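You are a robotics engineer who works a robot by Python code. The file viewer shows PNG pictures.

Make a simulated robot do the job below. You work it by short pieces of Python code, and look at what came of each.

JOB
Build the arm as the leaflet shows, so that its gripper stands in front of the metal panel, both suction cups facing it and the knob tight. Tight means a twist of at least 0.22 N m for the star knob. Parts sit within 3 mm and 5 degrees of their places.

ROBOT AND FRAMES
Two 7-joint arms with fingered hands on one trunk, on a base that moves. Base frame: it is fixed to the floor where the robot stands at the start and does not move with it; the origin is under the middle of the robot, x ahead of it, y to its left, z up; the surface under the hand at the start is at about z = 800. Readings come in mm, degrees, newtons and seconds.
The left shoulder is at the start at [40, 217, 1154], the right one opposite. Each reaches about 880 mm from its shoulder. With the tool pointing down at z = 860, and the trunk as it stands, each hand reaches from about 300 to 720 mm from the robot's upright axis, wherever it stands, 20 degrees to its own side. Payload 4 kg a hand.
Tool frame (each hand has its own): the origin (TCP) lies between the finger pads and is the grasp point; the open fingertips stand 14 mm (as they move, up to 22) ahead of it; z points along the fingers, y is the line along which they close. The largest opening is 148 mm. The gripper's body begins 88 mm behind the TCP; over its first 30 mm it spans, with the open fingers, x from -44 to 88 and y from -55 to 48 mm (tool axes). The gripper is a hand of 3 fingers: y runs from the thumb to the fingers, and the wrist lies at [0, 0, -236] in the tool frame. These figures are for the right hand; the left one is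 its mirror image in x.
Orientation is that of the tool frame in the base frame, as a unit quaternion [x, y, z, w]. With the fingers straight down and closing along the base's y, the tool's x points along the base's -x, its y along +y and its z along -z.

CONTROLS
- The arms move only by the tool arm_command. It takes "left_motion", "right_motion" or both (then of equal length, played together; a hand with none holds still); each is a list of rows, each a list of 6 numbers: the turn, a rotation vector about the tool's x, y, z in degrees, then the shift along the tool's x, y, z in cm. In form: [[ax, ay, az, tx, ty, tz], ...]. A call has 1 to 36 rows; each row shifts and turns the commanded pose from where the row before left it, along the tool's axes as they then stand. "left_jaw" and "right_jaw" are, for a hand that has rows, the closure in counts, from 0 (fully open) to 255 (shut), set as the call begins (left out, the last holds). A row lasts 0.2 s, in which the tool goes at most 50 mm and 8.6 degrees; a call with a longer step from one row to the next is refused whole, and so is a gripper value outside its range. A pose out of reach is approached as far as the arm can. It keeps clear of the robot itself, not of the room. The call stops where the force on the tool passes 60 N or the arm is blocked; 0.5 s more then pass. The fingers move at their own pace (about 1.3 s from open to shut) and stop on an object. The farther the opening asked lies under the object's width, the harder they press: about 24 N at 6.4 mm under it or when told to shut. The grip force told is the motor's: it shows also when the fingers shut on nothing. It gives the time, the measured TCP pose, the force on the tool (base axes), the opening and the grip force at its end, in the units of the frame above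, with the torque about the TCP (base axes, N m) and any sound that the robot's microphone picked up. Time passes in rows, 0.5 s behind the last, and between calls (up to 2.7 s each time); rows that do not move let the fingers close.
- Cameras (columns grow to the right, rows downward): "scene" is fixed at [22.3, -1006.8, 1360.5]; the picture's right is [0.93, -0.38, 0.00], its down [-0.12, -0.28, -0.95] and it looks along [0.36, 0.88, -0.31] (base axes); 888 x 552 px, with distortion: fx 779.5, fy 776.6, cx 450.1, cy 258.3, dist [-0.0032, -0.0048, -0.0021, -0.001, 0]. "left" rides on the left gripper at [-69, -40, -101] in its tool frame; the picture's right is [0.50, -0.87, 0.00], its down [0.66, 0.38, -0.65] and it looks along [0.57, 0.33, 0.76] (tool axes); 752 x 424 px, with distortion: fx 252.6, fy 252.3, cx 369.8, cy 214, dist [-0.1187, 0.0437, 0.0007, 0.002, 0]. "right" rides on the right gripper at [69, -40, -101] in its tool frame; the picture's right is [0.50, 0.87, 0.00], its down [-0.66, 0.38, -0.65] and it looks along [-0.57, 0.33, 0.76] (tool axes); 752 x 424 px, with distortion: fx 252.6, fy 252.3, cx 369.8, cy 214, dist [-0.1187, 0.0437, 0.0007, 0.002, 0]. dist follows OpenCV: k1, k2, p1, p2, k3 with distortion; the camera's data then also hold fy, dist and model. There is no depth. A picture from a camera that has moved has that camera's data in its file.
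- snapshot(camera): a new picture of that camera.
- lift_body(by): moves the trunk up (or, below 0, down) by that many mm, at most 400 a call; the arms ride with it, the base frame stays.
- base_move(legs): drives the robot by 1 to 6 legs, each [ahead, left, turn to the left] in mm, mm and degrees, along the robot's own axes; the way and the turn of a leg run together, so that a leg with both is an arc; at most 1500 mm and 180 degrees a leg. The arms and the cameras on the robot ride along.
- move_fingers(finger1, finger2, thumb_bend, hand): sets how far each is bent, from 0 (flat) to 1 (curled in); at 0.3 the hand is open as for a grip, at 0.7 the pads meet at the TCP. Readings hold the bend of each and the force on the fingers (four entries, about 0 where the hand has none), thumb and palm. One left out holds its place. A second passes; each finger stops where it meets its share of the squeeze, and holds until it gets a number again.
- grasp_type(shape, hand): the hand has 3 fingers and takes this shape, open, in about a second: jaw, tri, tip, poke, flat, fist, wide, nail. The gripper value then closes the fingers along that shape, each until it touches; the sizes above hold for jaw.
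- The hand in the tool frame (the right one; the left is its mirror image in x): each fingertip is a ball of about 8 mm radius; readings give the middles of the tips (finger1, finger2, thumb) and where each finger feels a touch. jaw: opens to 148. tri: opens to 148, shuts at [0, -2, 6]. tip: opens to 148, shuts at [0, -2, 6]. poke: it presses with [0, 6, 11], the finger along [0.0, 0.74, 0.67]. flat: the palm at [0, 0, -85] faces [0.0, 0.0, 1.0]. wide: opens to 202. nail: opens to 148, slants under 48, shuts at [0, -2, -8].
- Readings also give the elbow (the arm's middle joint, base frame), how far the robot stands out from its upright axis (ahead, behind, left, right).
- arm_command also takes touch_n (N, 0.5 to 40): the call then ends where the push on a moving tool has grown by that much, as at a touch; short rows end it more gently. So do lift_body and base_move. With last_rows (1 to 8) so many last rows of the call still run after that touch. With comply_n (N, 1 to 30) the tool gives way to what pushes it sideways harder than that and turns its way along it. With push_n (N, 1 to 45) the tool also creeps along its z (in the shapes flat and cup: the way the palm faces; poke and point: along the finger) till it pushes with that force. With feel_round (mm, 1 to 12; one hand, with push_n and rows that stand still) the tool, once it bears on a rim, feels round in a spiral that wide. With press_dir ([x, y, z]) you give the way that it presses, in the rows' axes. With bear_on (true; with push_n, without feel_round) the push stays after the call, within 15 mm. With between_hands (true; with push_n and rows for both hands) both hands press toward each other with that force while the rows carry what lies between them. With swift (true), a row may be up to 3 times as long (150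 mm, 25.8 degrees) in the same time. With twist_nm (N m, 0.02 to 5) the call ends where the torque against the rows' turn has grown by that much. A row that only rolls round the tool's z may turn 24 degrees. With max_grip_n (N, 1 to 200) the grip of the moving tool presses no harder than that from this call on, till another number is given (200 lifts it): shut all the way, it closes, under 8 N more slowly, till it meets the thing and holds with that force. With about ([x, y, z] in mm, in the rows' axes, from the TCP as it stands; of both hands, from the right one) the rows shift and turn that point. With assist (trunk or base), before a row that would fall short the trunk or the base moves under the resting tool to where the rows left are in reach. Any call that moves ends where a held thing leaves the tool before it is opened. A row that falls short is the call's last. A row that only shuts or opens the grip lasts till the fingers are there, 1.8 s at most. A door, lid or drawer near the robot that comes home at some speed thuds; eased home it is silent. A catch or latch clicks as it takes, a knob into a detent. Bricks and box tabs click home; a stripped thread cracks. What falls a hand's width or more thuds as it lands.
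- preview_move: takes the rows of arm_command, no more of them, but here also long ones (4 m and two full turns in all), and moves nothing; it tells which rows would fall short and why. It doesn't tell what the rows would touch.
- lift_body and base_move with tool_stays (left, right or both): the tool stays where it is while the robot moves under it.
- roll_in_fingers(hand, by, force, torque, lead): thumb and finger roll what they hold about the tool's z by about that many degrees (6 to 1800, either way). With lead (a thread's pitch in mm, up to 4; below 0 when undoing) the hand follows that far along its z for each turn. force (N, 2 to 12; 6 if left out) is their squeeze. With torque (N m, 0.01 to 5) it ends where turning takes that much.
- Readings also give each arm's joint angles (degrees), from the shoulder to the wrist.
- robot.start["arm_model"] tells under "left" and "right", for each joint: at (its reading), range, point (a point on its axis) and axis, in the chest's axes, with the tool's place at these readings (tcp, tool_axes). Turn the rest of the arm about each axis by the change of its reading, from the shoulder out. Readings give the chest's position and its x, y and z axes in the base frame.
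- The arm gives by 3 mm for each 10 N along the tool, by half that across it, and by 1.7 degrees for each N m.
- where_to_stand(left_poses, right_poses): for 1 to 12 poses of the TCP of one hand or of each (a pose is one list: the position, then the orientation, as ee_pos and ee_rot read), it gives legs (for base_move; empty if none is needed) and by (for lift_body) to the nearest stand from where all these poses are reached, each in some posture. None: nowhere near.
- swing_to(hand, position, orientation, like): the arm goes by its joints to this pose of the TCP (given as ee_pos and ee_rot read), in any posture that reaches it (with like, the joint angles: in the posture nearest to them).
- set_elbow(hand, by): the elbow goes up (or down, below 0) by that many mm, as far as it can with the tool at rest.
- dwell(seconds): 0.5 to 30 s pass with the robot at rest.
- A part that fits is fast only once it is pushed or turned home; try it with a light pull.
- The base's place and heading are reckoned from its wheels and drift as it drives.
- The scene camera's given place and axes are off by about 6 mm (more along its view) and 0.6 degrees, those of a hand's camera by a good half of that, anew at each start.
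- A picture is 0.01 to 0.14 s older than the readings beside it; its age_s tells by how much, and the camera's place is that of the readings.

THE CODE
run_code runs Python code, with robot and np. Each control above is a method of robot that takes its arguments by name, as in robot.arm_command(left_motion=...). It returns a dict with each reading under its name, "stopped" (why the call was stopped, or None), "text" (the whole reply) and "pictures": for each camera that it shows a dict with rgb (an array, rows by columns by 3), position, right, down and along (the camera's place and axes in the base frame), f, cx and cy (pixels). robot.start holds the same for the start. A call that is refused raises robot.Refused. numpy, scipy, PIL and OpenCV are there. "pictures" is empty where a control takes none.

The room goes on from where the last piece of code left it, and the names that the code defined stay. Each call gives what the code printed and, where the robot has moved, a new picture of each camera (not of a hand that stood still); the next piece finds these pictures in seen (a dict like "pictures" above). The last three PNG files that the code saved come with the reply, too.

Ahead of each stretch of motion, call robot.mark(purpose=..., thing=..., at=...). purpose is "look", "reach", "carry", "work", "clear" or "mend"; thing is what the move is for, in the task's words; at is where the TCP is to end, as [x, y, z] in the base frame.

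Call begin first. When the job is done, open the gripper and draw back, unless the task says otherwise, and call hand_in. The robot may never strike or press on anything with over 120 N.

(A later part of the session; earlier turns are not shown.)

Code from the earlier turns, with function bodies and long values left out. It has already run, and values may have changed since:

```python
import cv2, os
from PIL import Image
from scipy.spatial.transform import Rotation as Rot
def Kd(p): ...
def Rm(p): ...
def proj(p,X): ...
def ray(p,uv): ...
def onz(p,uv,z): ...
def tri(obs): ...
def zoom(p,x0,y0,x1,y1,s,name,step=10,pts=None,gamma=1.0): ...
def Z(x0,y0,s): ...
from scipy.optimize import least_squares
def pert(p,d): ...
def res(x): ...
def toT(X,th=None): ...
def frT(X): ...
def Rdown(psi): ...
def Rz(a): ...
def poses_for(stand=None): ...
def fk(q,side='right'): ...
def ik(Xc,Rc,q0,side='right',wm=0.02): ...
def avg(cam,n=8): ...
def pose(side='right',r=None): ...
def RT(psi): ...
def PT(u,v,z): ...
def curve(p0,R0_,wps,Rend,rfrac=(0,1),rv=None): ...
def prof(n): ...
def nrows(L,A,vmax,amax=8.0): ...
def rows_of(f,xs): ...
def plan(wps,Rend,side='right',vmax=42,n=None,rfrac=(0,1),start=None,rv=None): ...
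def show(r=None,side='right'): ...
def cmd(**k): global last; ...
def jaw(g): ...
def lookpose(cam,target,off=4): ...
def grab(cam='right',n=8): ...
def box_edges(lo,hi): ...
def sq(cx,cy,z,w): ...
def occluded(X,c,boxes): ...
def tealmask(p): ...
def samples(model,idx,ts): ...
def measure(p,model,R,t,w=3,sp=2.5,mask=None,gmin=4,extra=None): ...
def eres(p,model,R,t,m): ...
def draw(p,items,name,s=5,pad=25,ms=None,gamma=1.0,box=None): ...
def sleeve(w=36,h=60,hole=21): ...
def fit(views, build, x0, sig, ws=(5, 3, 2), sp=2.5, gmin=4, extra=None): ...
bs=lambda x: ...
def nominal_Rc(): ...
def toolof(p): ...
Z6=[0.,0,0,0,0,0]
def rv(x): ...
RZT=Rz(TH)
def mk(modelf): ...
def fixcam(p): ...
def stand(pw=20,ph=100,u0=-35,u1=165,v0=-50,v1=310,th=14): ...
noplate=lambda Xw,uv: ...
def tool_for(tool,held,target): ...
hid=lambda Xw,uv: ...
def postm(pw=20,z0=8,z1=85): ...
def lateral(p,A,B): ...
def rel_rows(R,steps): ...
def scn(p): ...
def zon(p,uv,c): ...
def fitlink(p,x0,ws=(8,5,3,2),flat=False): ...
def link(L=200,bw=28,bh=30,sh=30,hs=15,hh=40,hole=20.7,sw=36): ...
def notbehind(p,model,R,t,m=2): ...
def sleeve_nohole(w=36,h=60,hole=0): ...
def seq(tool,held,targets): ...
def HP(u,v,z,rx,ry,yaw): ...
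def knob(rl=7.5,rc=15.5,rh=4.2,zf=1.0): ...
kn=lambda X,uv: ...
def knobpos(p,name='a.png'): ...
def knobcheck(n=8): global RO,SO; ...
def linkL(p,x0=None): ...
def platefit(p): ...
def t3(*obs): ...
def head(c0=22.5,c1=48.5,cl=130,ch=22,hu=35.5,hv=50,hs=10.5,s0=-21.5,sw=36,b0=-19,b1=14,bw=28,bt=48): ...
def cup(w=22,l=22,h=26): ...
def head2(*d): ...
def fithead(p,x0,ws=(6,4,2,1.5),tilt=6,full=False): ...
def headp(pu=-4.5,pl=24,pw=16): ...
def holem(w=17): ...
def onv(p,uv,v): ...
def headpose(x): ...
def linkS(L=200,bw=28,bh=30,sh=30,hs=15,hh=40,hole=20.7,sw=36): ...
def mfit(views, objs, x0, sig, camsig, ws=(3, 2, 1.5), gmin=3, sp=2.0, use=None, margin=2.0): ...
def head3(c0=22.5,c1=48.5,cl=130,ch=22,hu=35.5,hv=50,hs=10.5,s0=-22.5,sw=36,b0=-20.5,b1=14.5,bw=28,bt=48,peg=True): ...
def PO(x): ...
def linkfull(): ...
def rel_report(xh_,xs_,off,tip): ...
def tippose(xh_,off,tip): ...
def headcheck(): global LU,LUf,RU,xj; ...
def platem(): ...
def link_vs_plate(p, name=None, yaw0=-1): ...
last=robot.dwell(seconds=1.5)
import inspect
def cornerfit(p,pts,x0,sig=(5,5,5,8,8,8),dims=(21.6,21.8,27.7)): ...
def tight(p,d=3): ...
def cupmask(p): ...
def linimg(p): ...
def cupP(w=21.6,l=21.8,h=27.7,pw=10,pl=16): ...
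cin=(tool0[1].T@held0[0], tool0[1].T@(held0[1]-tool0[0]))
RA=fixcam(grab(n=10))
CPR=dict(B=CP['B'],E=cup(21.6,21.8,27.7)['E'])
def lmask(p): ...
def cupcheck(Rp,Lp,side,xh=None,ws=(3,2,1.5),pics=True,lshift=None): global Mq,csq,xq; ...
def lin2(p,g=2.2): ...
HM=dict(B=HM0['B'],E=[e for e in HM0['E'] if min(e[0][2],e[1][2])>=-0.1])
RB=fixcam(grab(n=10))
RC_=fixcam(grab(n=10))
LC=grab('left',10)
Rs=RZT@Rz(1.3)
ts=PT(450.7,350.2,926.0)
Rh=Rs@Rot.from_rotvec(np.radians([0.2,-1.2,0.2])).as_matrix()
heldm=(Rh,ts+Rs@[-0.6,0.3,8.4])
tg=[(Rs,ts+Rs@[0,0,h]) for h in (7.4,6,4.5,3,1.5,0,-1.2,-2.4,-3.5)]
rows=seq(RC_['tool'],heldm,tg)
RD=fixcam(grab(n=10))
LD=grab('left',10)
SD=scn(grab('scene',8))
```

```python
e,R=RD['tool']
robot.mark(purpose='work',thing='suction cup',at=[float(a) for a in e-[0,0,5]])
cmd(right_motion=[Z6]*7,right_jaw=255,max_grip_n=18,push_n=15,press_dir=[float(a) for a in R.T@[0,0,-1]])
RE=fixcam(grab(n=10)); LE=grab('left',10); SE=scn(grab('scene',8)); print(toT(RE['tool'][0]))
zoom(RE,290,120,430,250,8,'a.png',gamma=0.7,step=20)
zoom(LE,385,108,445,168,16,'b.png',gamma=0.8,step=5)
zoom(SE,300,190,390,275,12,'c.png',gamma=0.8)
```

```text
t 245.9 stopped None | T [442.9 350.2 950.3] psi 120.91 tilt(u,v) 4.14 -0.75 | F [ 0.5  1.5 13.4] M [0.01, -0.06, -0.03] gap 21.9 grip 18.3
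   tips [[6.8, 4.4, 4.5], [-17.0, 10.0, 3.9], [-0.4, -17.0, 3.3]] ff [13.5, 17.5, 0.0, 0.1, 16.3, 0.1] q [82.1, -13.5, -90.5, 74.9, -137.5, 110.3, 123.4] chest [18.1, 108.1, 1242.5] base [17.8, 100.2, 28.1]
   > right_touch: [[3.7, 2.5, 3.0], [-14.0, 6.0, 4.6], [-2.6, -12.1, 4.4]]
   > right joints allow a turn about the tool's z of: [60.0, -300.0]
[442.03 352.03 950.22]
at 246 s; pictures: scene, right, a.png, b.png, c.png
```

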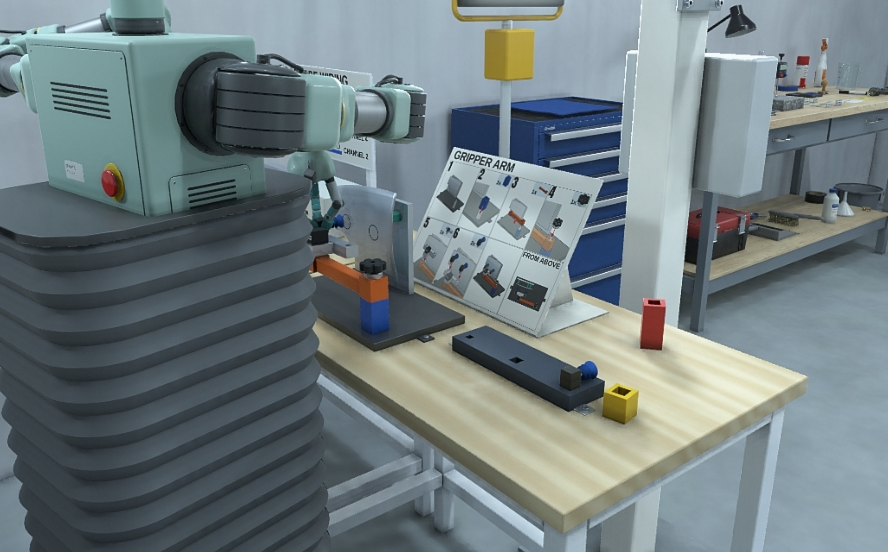

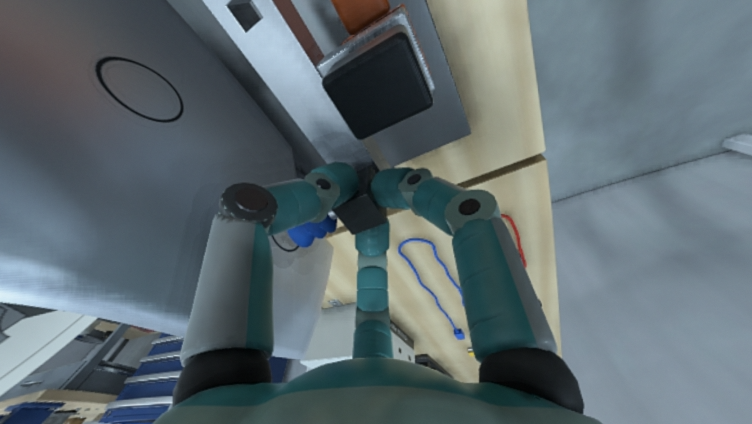

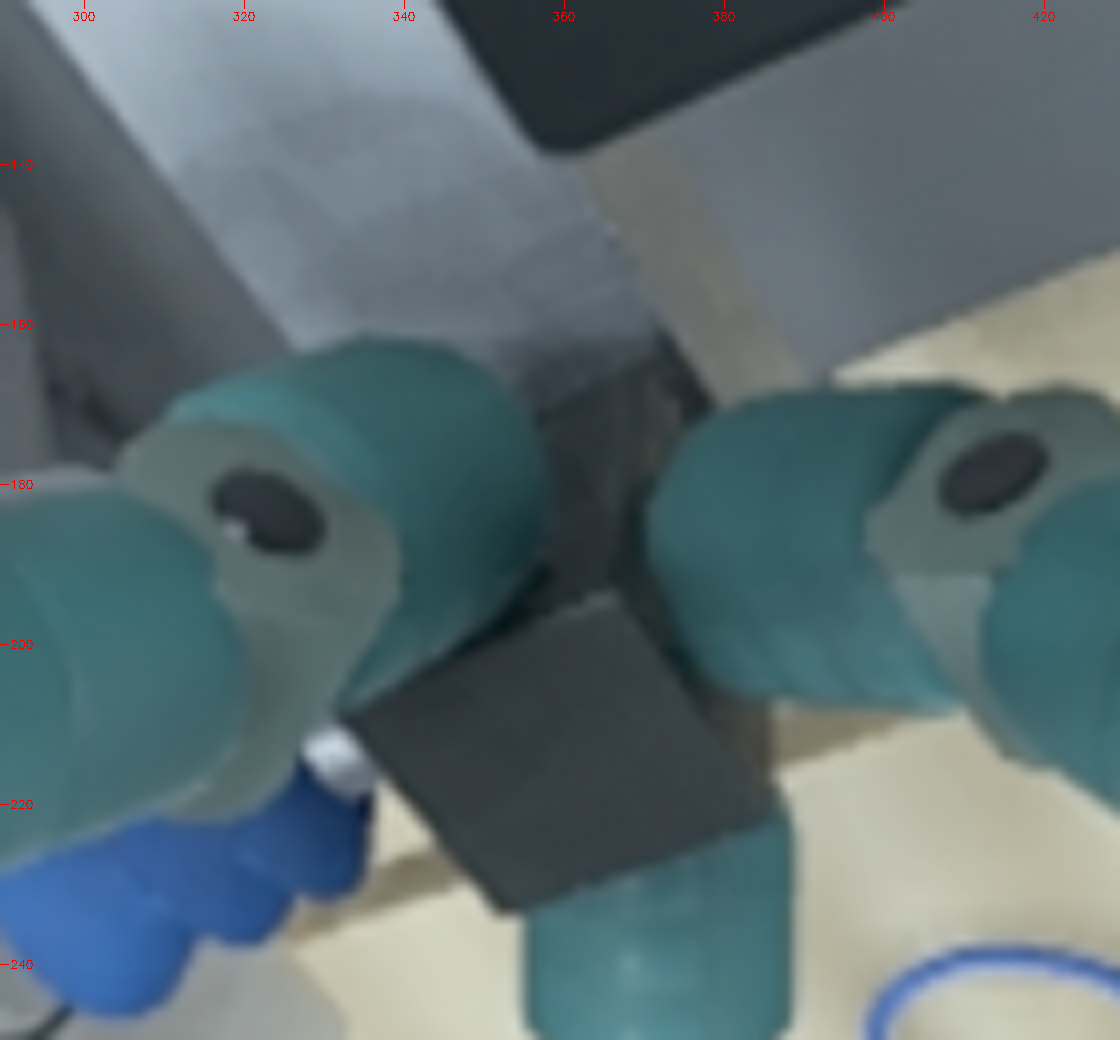

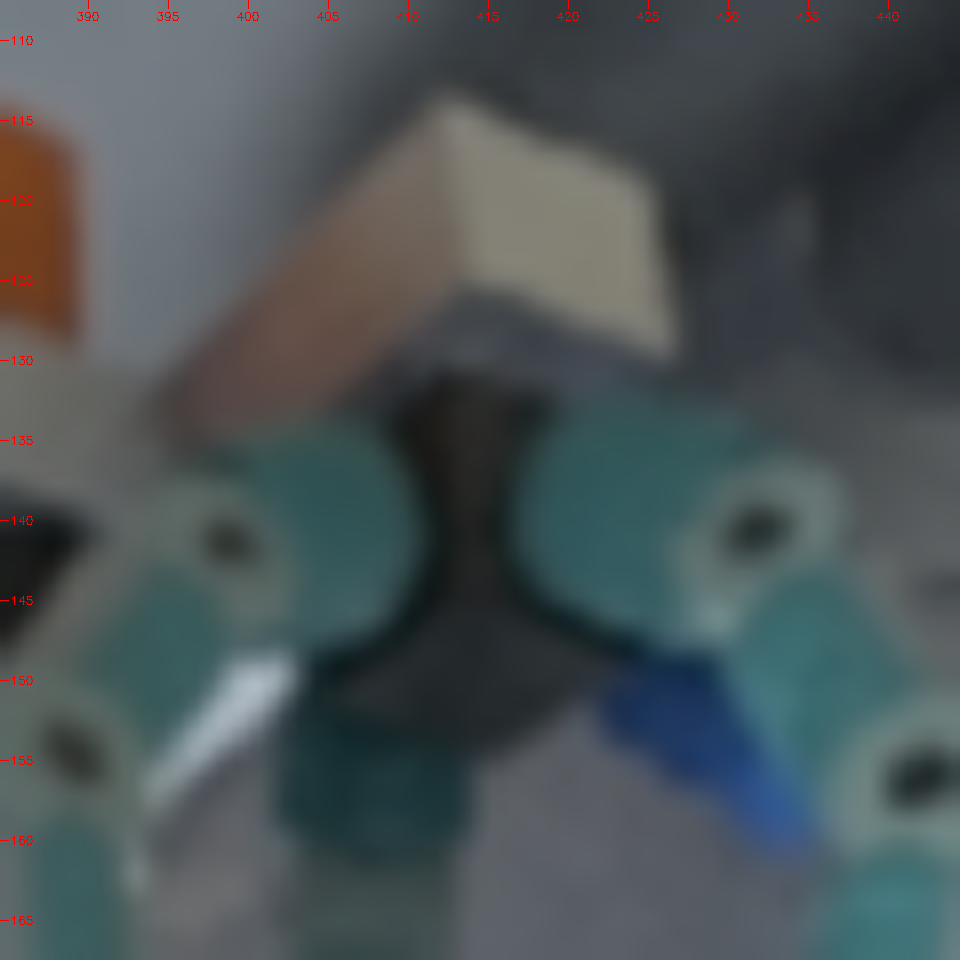

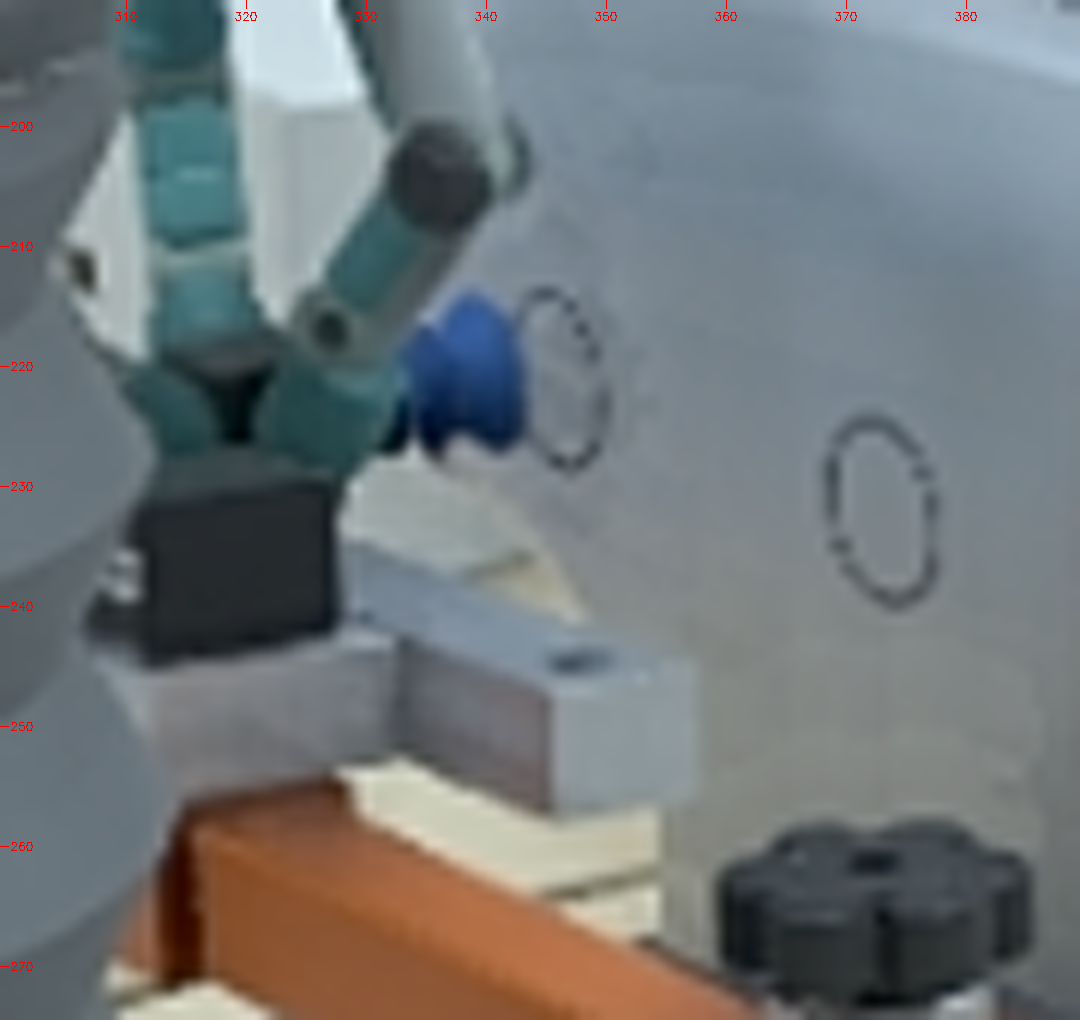

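```python
def tile(ps,box,s,name,gamma=0.6):
    ims=[]
    for p,b in zip(ps,box):
        zoom(p,*b,s,'t.png',gamma=gamma,step=10); ims.append(np.array(Image.open('t.png')))
    h=max(i.shape[0] for i in ims); Image.fromarray(np.hstack([np.pad(i,((0,h-i.shape[0]),(0,4),(0,0))) for i in ims])).save(name)
tile([RB,RE,RA],[(243,0,288,40),(222,0,267,40),(345,130,390,170)],11,'a.png')
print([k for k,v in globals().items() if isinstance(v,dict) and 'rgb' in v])
zoom(SE,410,215,560,320,9,'b.png',step=0)
zoom(SE,545,345,615,400,14,'c.png',gamma=0.6)
```

```text
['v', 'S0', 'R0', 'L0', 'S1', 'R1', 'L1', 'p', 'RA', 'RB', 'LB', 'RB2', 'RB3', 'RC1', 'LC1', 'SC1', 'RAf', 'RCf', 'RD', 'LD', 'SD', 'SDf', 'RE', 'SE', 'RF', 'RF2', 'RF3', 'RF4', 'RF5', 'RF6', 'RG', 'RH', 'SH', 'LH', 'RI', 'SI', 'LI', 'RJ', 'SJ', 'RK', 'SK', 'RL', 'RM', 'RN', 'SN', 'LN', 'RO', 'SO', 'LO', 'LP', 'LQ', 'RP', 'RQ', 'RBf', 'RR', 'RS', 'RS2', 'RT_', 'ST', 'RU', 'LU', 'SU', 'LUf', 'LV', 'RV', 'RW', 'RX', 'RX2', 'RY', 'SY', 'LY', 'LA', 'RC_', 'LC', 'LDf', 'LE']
at 246 s; pictures: a.png, b.png, c.png
```

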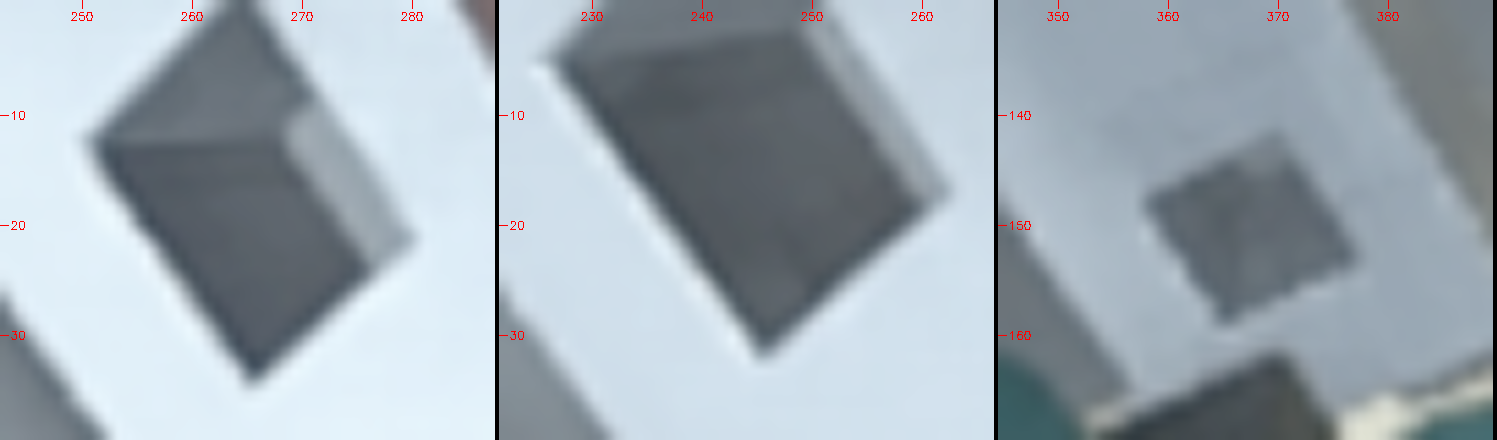

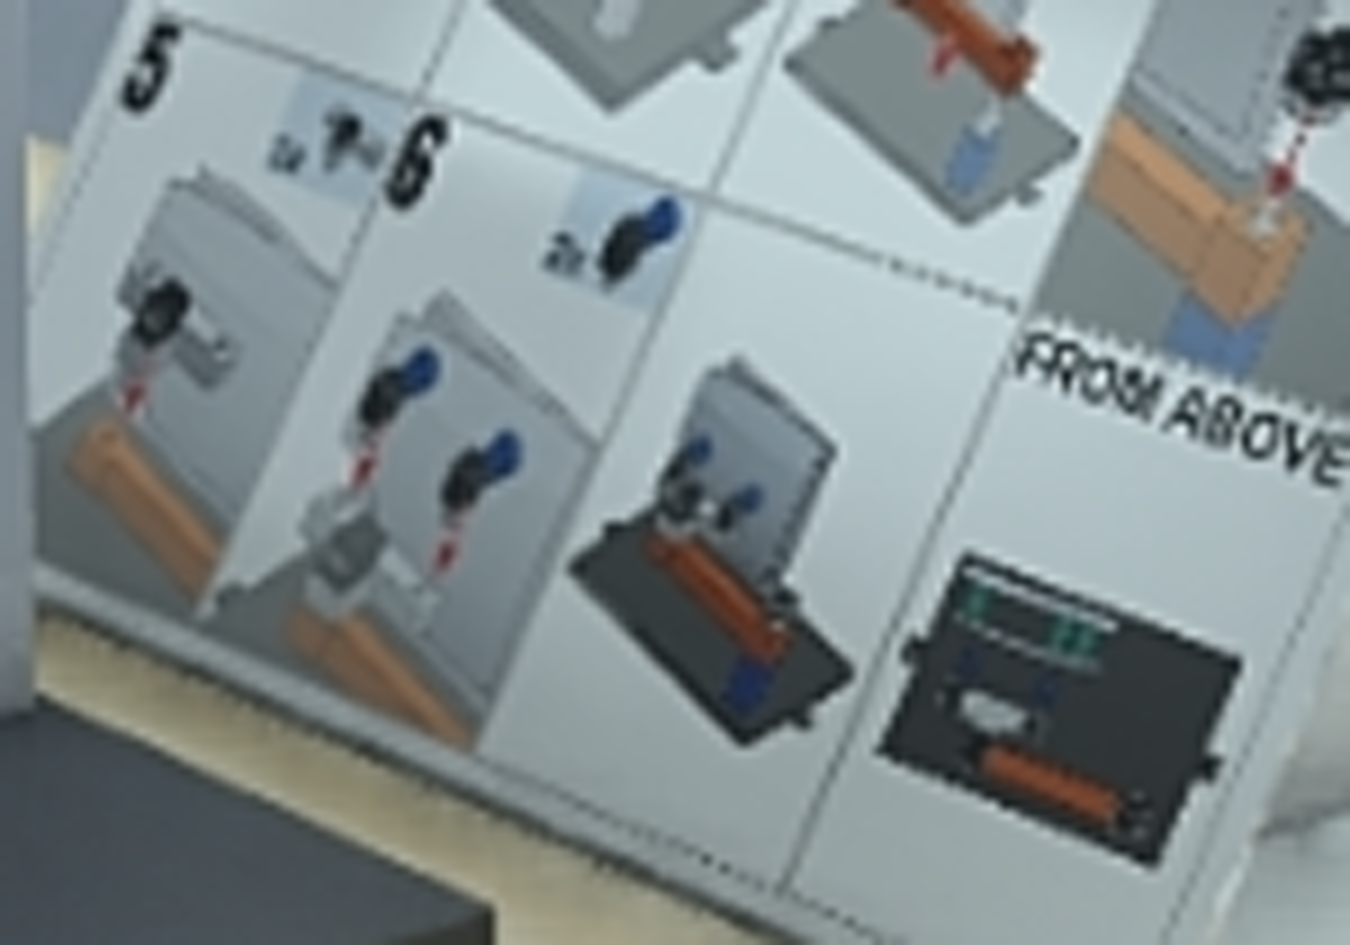

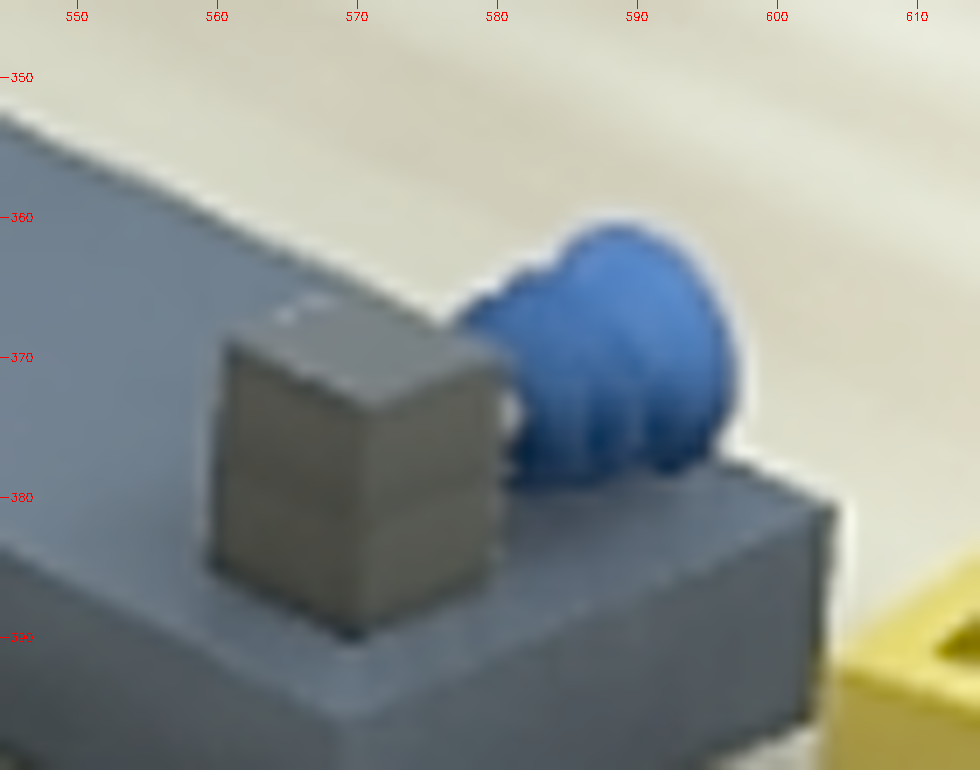

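```python
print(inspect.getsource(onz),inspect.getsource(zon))
def depth(p,top,bot,z0=926):
    X=onz(p,top,z0); X=np.array(X).reshape(-1,3)[0]
    zs=np.arange(0,30,0.1); uv=proj(p,X-np.c_[0*zs,0*zs,zs]); k=np.linalg.norm(uv-bot,axis=1).argmin(); print('corner',toT(X),'depth',zs[k],'miss',uv[k]-bot)
depth(RB,(250.3,12.2),(268.4,11.6))
depth(RE,(225.6,4.6),(248.6,1.8),927)
depth(RA,(364.8,159.4),(367.3,146))
# rings
for p,b,n in ((RA,(145,30,225,105),'a.png'),(RE,(85,45,195,135),'b.png')): zoom(p,*b,9,n)
def ringpts(p,b,thr=0.72):
    g=p['rgb'][b[1]:b[3],b[0]:b[2]].astype(float).mean(2); bg=cv2.medianBlur(g.astype(np.uint8),11).astype(float)
    y,x=np.where(g<thr*bg); return np.c_[x+b[0],y+b[1]].astype(float)
PA=ringpts(RA,(150,35,222,100)); PE=ringpts(RE,(90,50,190,130)); PS=ringpts(SE,(365,221,381,243),0.88)
def ringres(x,p,P):
    c=PT(*x[:3]); n=RZT@rv([0,x[3],0])@Rz(x[4])@np.array([1,0,0.]); d=ray(p,P); s=((c-p['position'])@n)/(d@n); X=p['position']+d*s[:,None]
    return np.linalg.norm(X-c,axis=1)-x[5]
s=least_squares(lambda x:np.r_[ringres(x,RA,PA),ringres(x,RE,PE)*0.7],[508,250,942,0,0,15],loss='soft_l1'); print(s.x,len(PA),len(PE),len(PS))
s=least_squares(lambda x:np.r_[ringres(x,RA,PA),ringres(x,RE,PE)*0.7,ringres(x,SE,PS)],[508,250,942,0,0,15],loss='soft_l1'); print(s.x)
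```

```text
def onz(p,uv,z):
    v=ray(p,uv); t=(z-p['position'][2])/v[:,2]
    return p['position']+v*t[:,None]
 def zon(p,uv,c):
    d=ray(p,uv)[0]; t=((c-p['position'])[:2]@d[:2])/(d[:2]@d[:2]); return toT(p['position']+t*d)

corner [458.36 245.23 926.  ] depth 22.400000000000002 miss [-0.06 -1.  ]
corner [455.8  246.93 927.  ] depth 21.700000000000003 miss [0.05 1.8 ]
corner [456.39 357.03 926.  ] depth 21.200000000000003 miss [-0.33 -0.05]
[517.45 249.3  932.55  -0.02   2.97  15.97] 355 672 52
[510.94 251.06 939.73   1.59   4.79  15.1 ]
at 246 s; pictures: a.png, b.png
```

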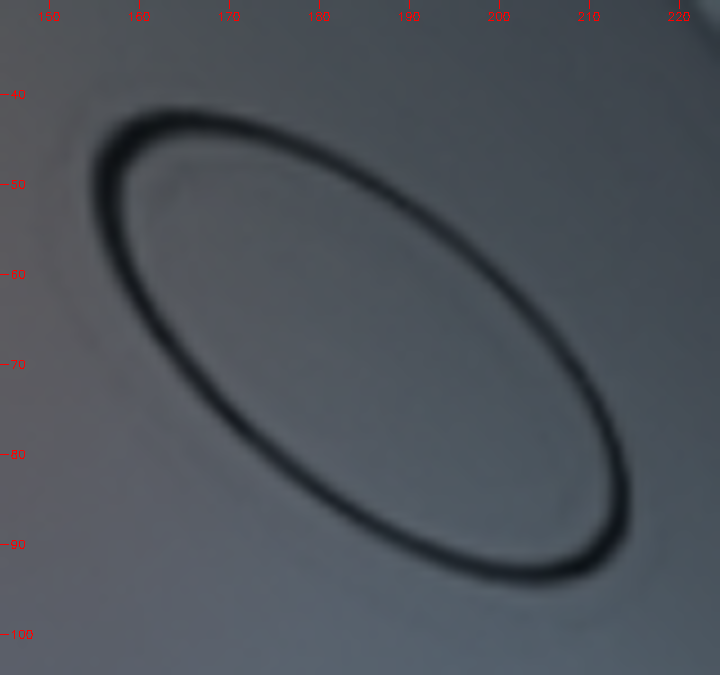

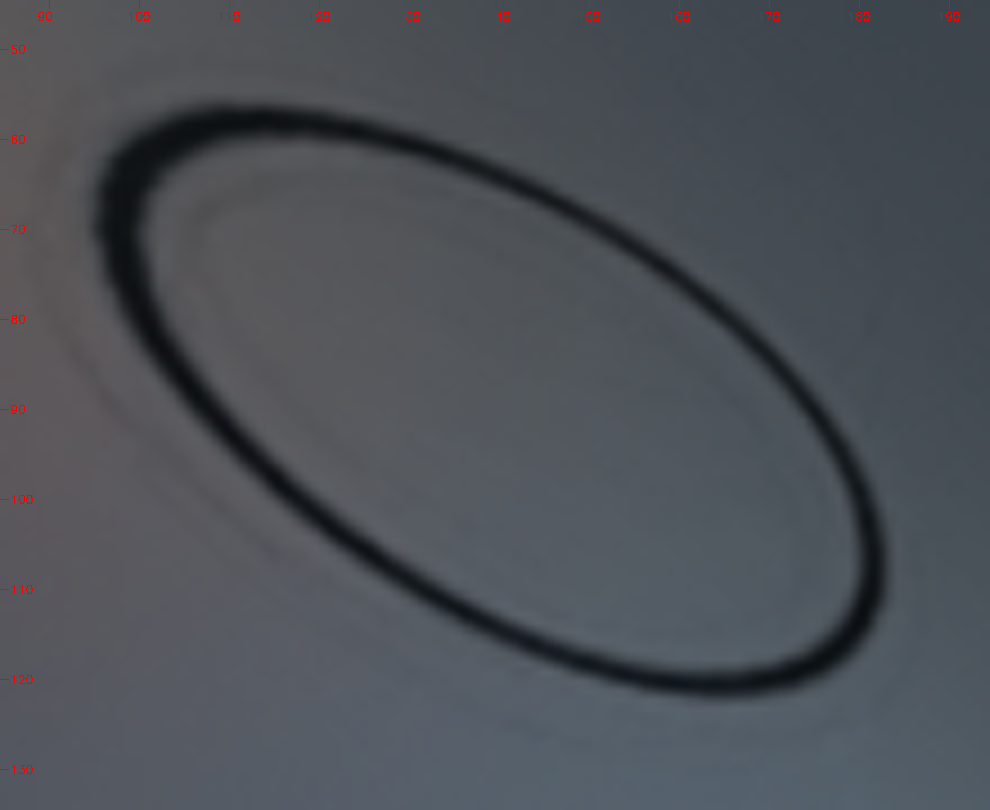

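```python
def headfit(Rp,Lp,xh):
    e,R=Rp['tool']; Rh=R@cin[0]; th=e+R@cin[1]
    Rp['mask']=tealmask(Rp); Lq=lin2(Lp); Lq['mask']=tealmask(Lp); Lq['position']=Lp['position']+PT(-4,-1,2)
    nb=notbehind(Rp,dict(B=[((-20,-20,-3),(20,20,30))]),Rh,th)
    xa,m1=fit([Rp],lambda x:(HM,)+PO(x),xh,[4,4,2,2,2,2],ws=(5,3,2,1.5),sp=1.0,gmin=1.5,extra=nb)
    xb,m2=fit([Lq],lambda x:(HM,)+PO(x),xa,[4,4,4,0.7,0.7,0.7],ws=(4,3,2),sp=1.0,gmin=2,extra=notbehind(Lq,dict(B=[((-14,-14,-3),(14,14,60))]),Rh,th))
    print(xa,xb); return xa,xb,Lq,m1,m2
xa,xb,Lq,m1,m2=headfit(RE,LE,np.r_[416.2,299.8,904.5,-1,0.5,1.2])
def seated(x,side,h=0):
    R,t=PO(x); return (CPR,R,t+R@[35.5,50*side,21.82+h])
draw(RE,[(HM,)+PO(xa),seated(xa,1)],'a.png',s=8,ms=m1,gamma=0.6,box=(290,120,430,250))
draw(Lq,[(HM,)+PO(xb),seated(xb,1)],'b.png',s=16,gamma=0.6,box=(385,108,445,168))
draw(RE,[(HM,)+PO(xa)],'c.png',s=4,ms=m1,gamma=0.6,box=(190,0,450,240))
```

```text
n [559] med err [0.11]
n [127] med err [0.11]
[414.55 301.71 904.21  -1.62   1.47   0.04] [417.2  303.54 900.96  -1.79   2.86  -0.65]
a.png origin 290 120 scale 8
b.png origin 385 108 scale 16
c.png origin 190 0 scale 4
at 246 s; pictures: a.png, b.png, c.png
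```

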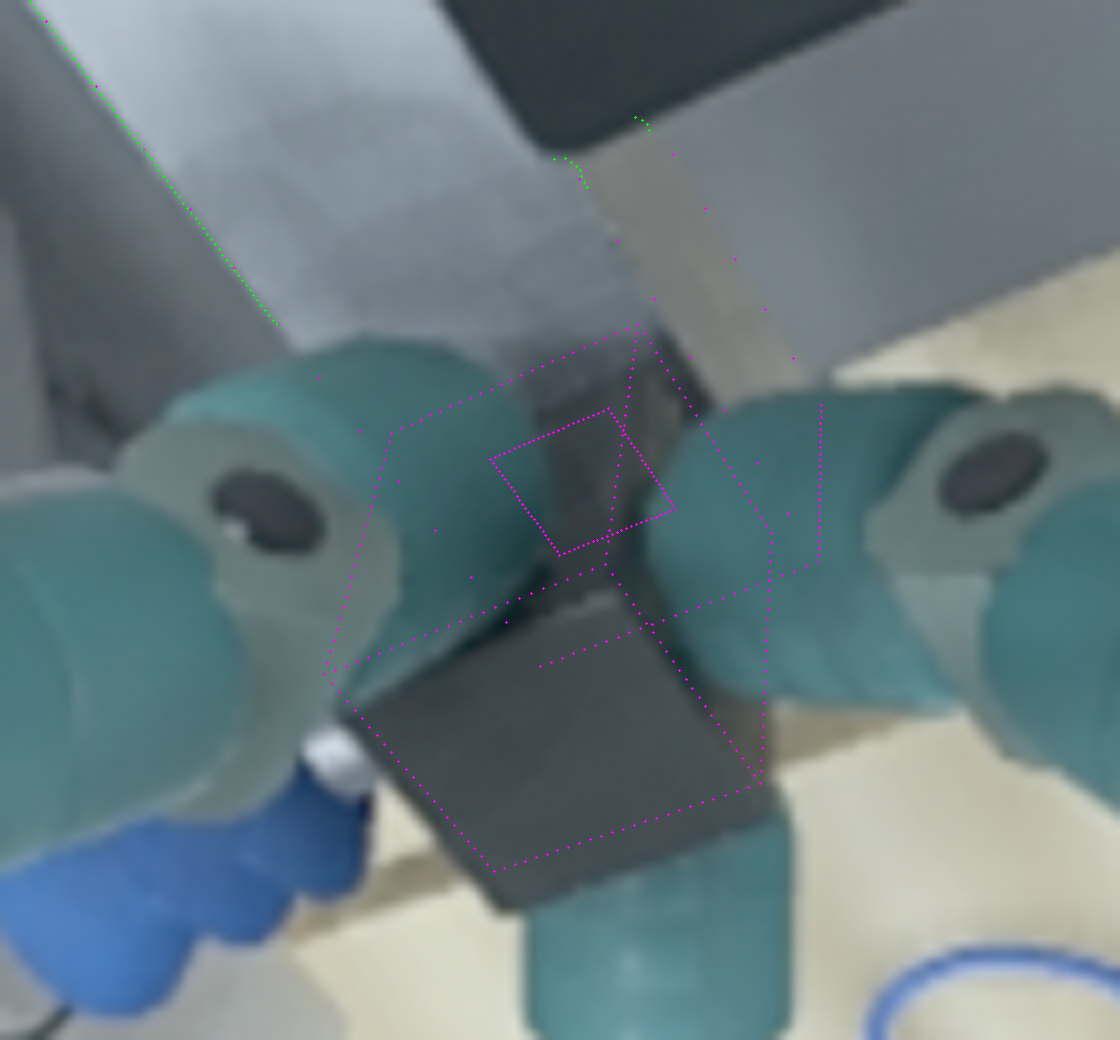

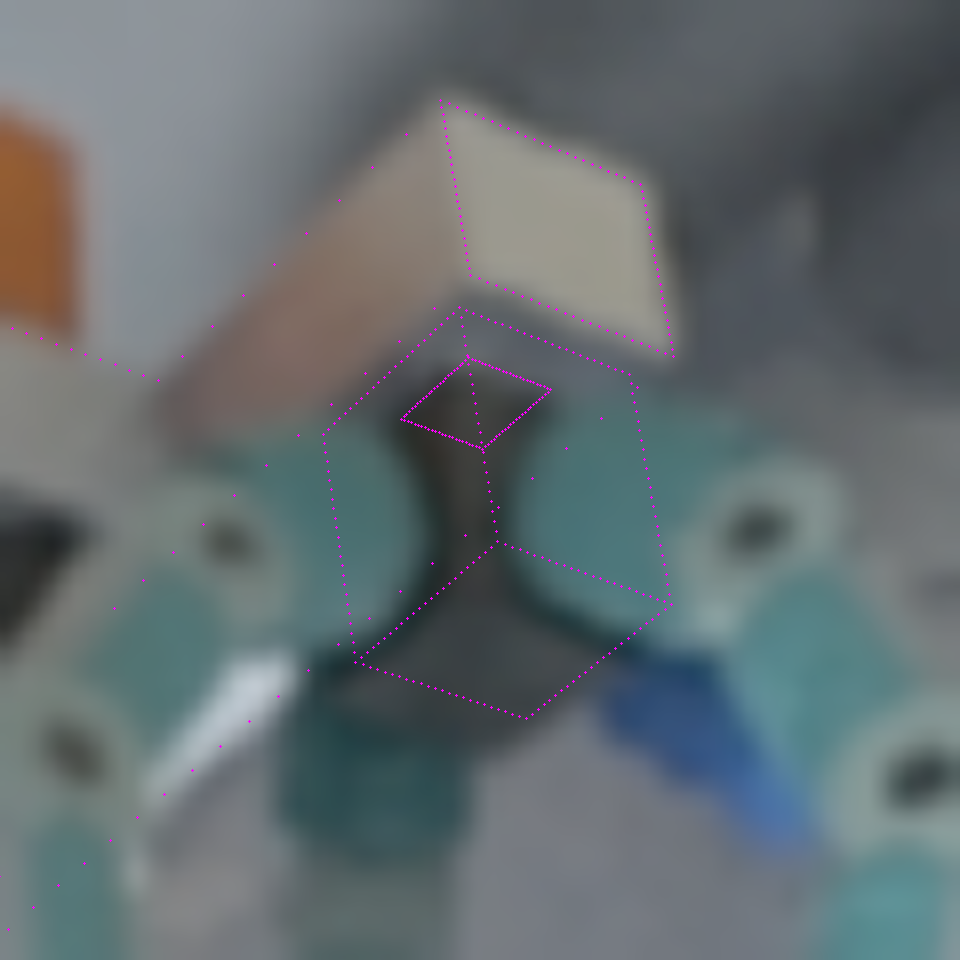

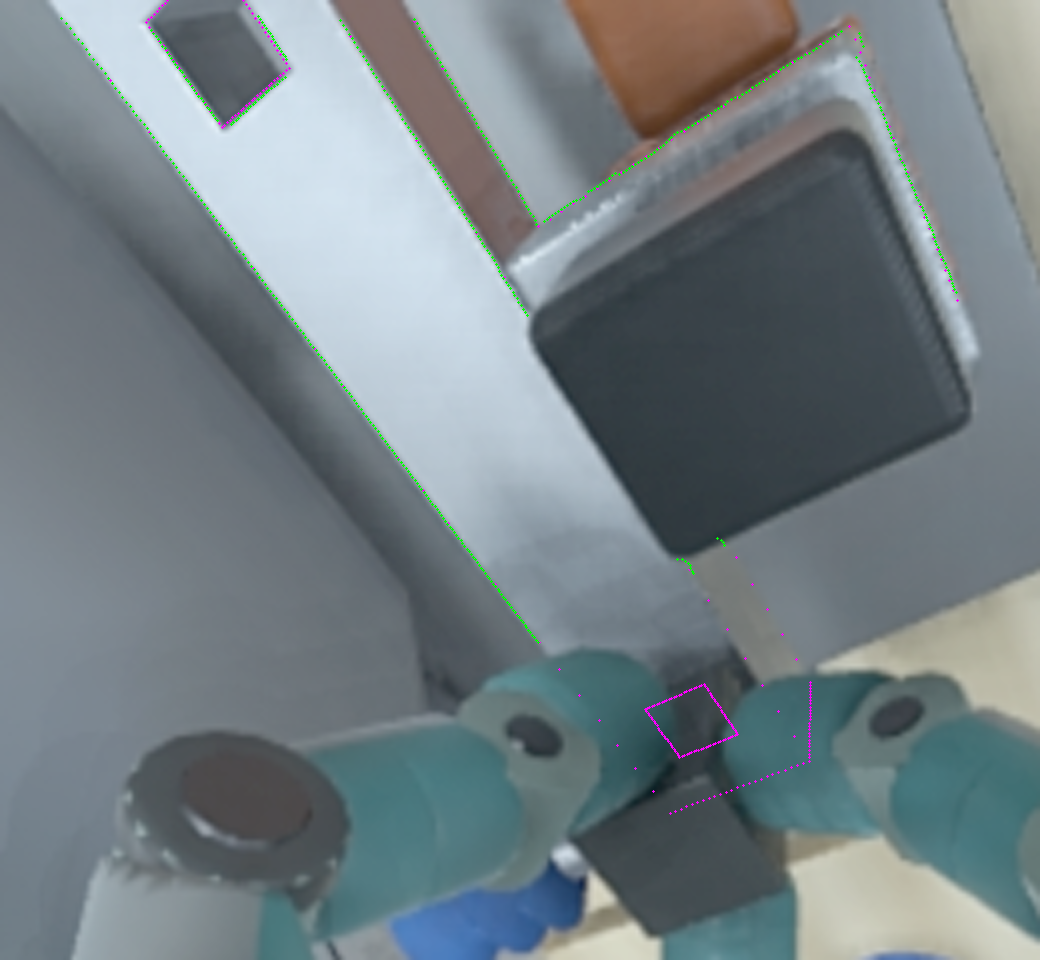

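```python
e,R=RE['tool']
Rs,t_=PO(xa); mouth=t_+Rs@[35.5,50,21.82]
w=R.T@(RZT@np.array([-2.2,2.2,-1.3]))
rows=[[float(a) for a in np.r_[w/4,0,0,0]] for _ in range(4)]+[Z6]*3
cmd(right_motion=rows,push_n=12,press_dir=[float(a) for a in R.T@[0,0,-1]],about=[float(a) for a in R.T@(mouth-[0,0,4]-e)])
RF=fixcam(grab(n=10)); LF=grab('left',10); SF=scn(grab('scene',8)); print(toT(RF['tool'][0]))
xa,xb,Lq,m1,m2=headfit(RF,LF,xa)
draw(RF,[(HM,)+PO(xa),seated(xa,1)],'a.png',s=8,gamma=0.6,box=(290,120,430,250))
zoom(LF,385,108,445,168,16,'b.png',gamma=0.8,step=5)
zoom(SF,300,190,390,275,12,'c.png',gamma=0.8)
```

```text
t 247.6 stopped None | T [443.5 352.1 948.2] psi 119.71 tilt(u,v) 1.63 -3.16 | F [0.2 1.3 8.6] M [0.02, -0.06, 0.03] gap 21.5 grip 17.9
   tips [[6.8, 4.4, 4.5], [-17.0, 10.0, 3.9], [-0.4, -17.0, 3.3]] ff [13.4, 17.1, 0.0, 0.0, 15.8, 0.1] q [82.4, -15.4, -90.9, 69.5, -135.2, 111.7, 120.6] chest [18.3, 108.5, 1242.4] base [17.9, 100.2, 28.1]
   > right_touch: [[3.2, 2.4, 3.5], [-14.7, 5.4, 3.7], [-2.3, -12.8, 4.5]]
   > right joints allow a turn about the tool's z of: [60.0, -300.0]
[444.24 352.88 947.53]
n [411] med err [0.06]
n [146] med err [0.13]
[415.35 301.53 904.7   -1.32   1.65   0.28] [417.11 303.65 901.49  -1.54   2.76  -0.55]
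a.png origin 290 120 scale 8
at 248 s; pictures: scene, right, a.png, b.png, c.png
```

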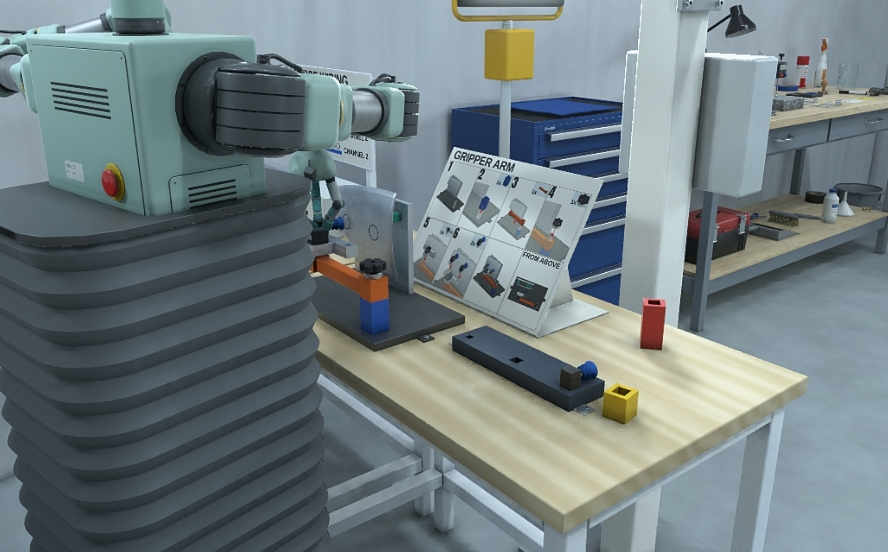

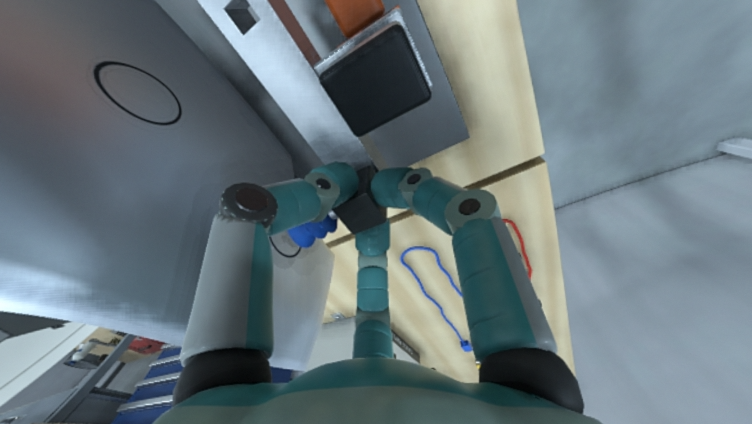

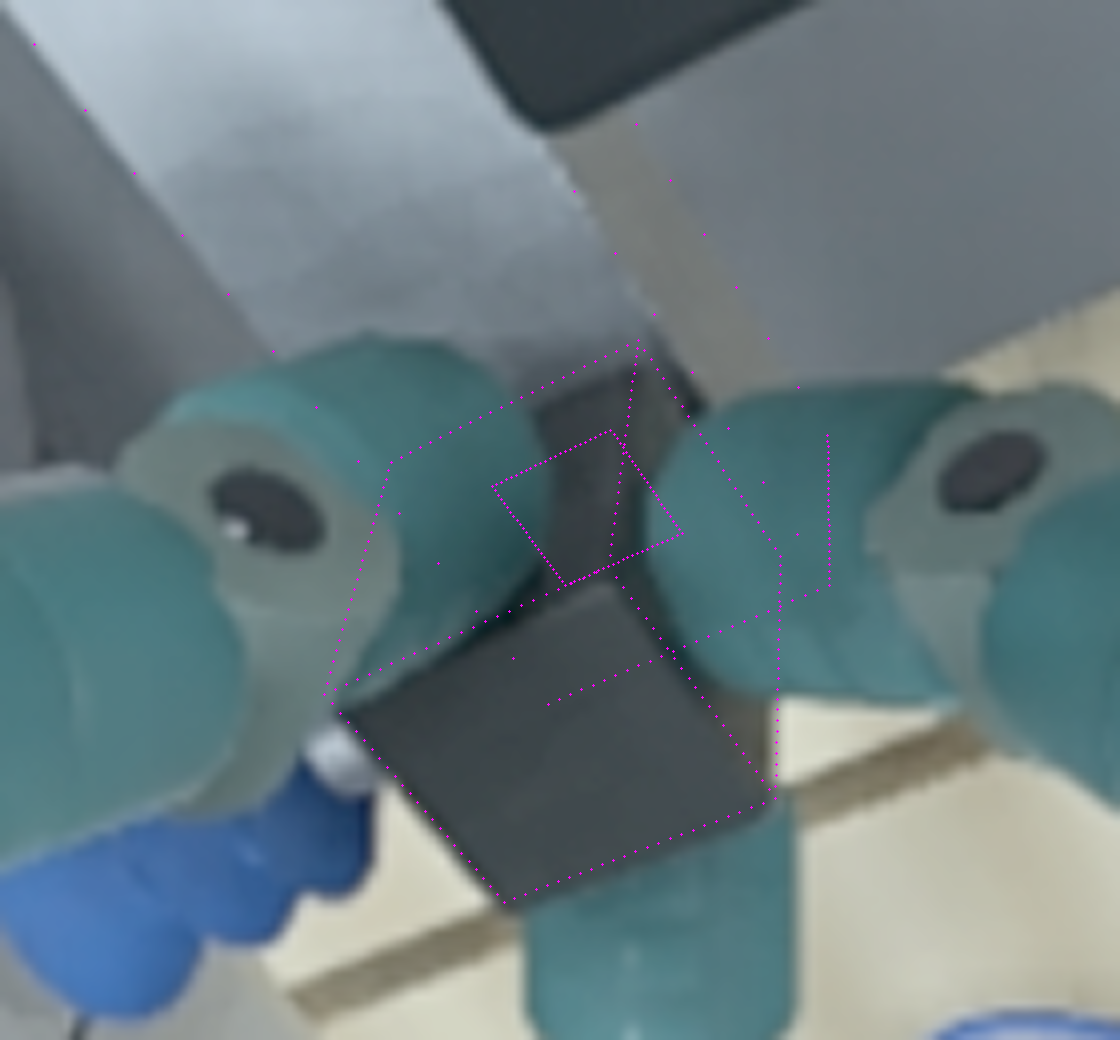

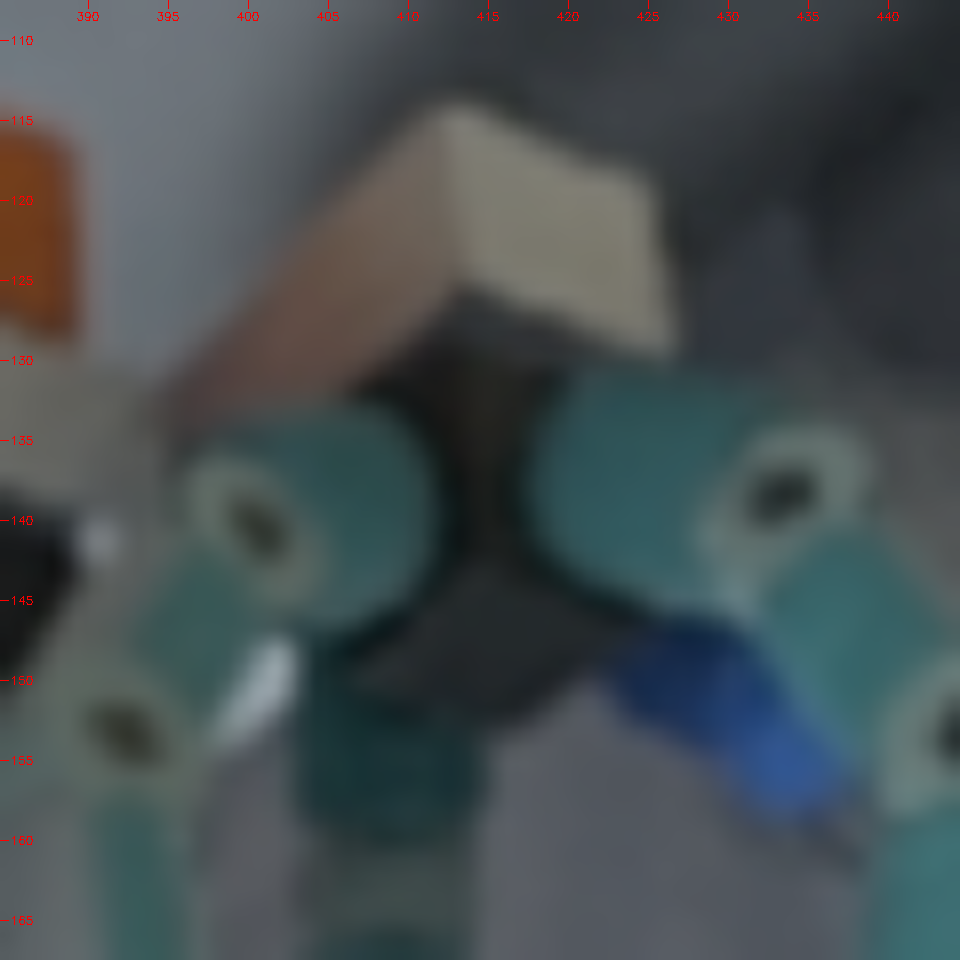

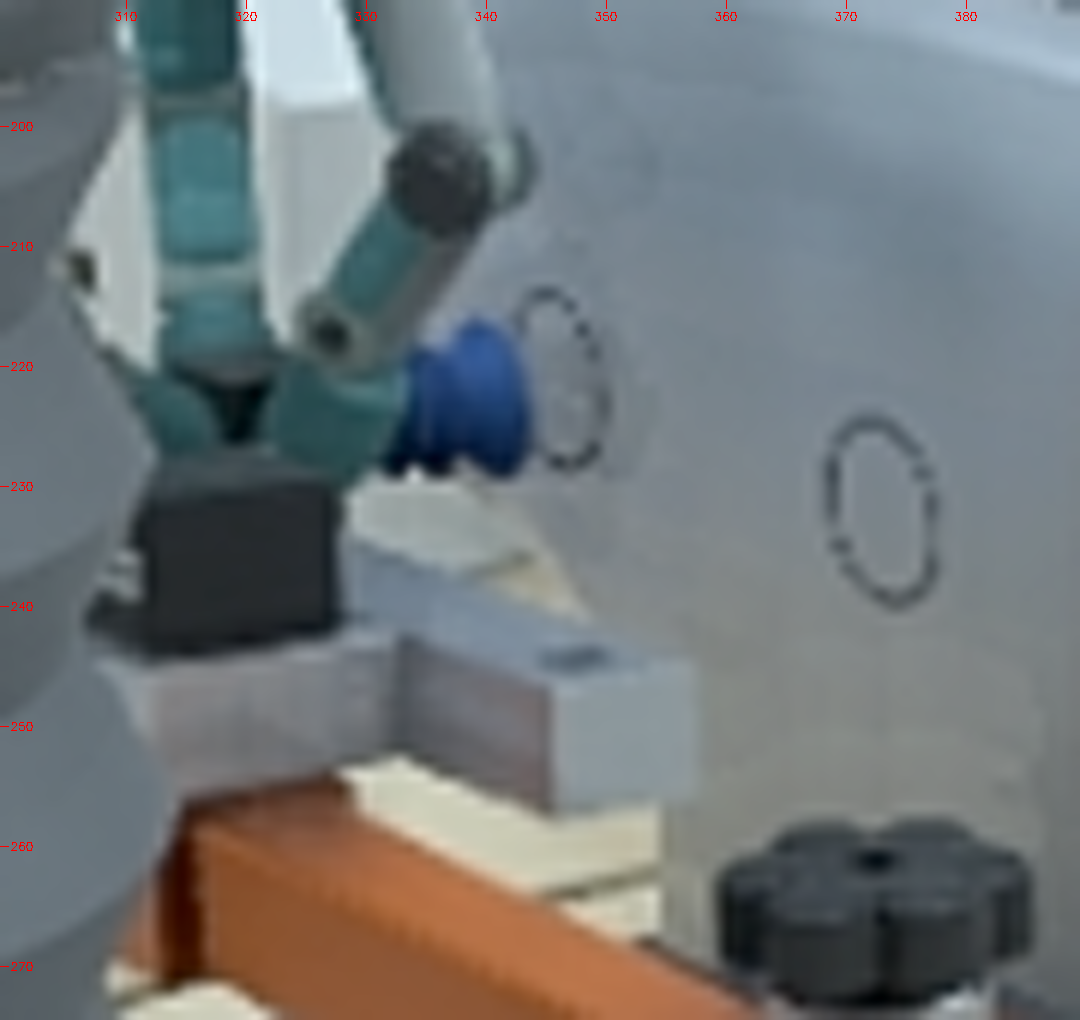

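```python
e,R=RF['tool']
Rs,t_=PO(xa); mouth=t_+Rs@[35.5,50,21.82]
w=R.T@(RZT@np.array([0,0,0.6]))
rows=[[float(a) for a in np.r_[w/2,0,0,0]] for _ in range(2)]+[Z6]*4
cmd(right_motion=rows,push_n=14,press_dir=[float(a) for a in R.T@[0,0,-1]],about=[float(a) for a in R.T@(mouth-[0,0,4]-e)])
RG=fixcam(grab(n=10)); LG=grab('left',10); SG=scn(grab('scene',8)); print(toT(RG['tool'][0]))
xa,xb,Lq,m1,m2=headfit(RG,LG,xa)
draw(RG,[(HM,)+PO(xa),seated(xa,1)],'a.png',s=8,gamma=0.6,box=(290,120,430,250))
zoom(LG,385,108,445,168,16,'b.png',gamma=0.8,step=5)
zoom(SG,300,190,390,275,12,'c.png',gamma=0.8)
```

```text
t 249.2 stopped None | T [444.1 351.4 946.7] psi 120.21 tilt(u,v) 1.96 -2.88 | F [ 0.9  1.5 14.2] M [0.05, -0.06, 0.0] gap 22.2 grip 18.4
   tips [[7.5, 4.5, 3.5], [-17.0, 10.0, 3.9], [0.5, -15.7, 4.6]] ff [13.7, 19.0, 0.0, 0.0, 17.5, 0.1] q [82.1, -15.3, -91.1, 69.7, -135.3, 111.3, 120.3] chest [18.0, 108.3, 1242.5] base [17.9, 100.2, 28.1]
   > right_touch: [[2.5, 1.6, 4.4], [-14.0, 6.0, 4.5], [-1.5, -11.8, 3.7]]
   > right joints allow a turn about the tool's z of: [60.0, -300.0]
   > heard: snap
[444.06 351.89 945.9 ]
n [408] med err [0.06]
n [123] med err [0.12]
[415.01 300.42 905.67  -1.09   1.8    0.54] [417.06 303.79 901.14  -1.68   2.94  -0.41]
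a.png origin 290 120 scale 8
at 249 s; pictures: scene, a.png, b.png, c.png
```

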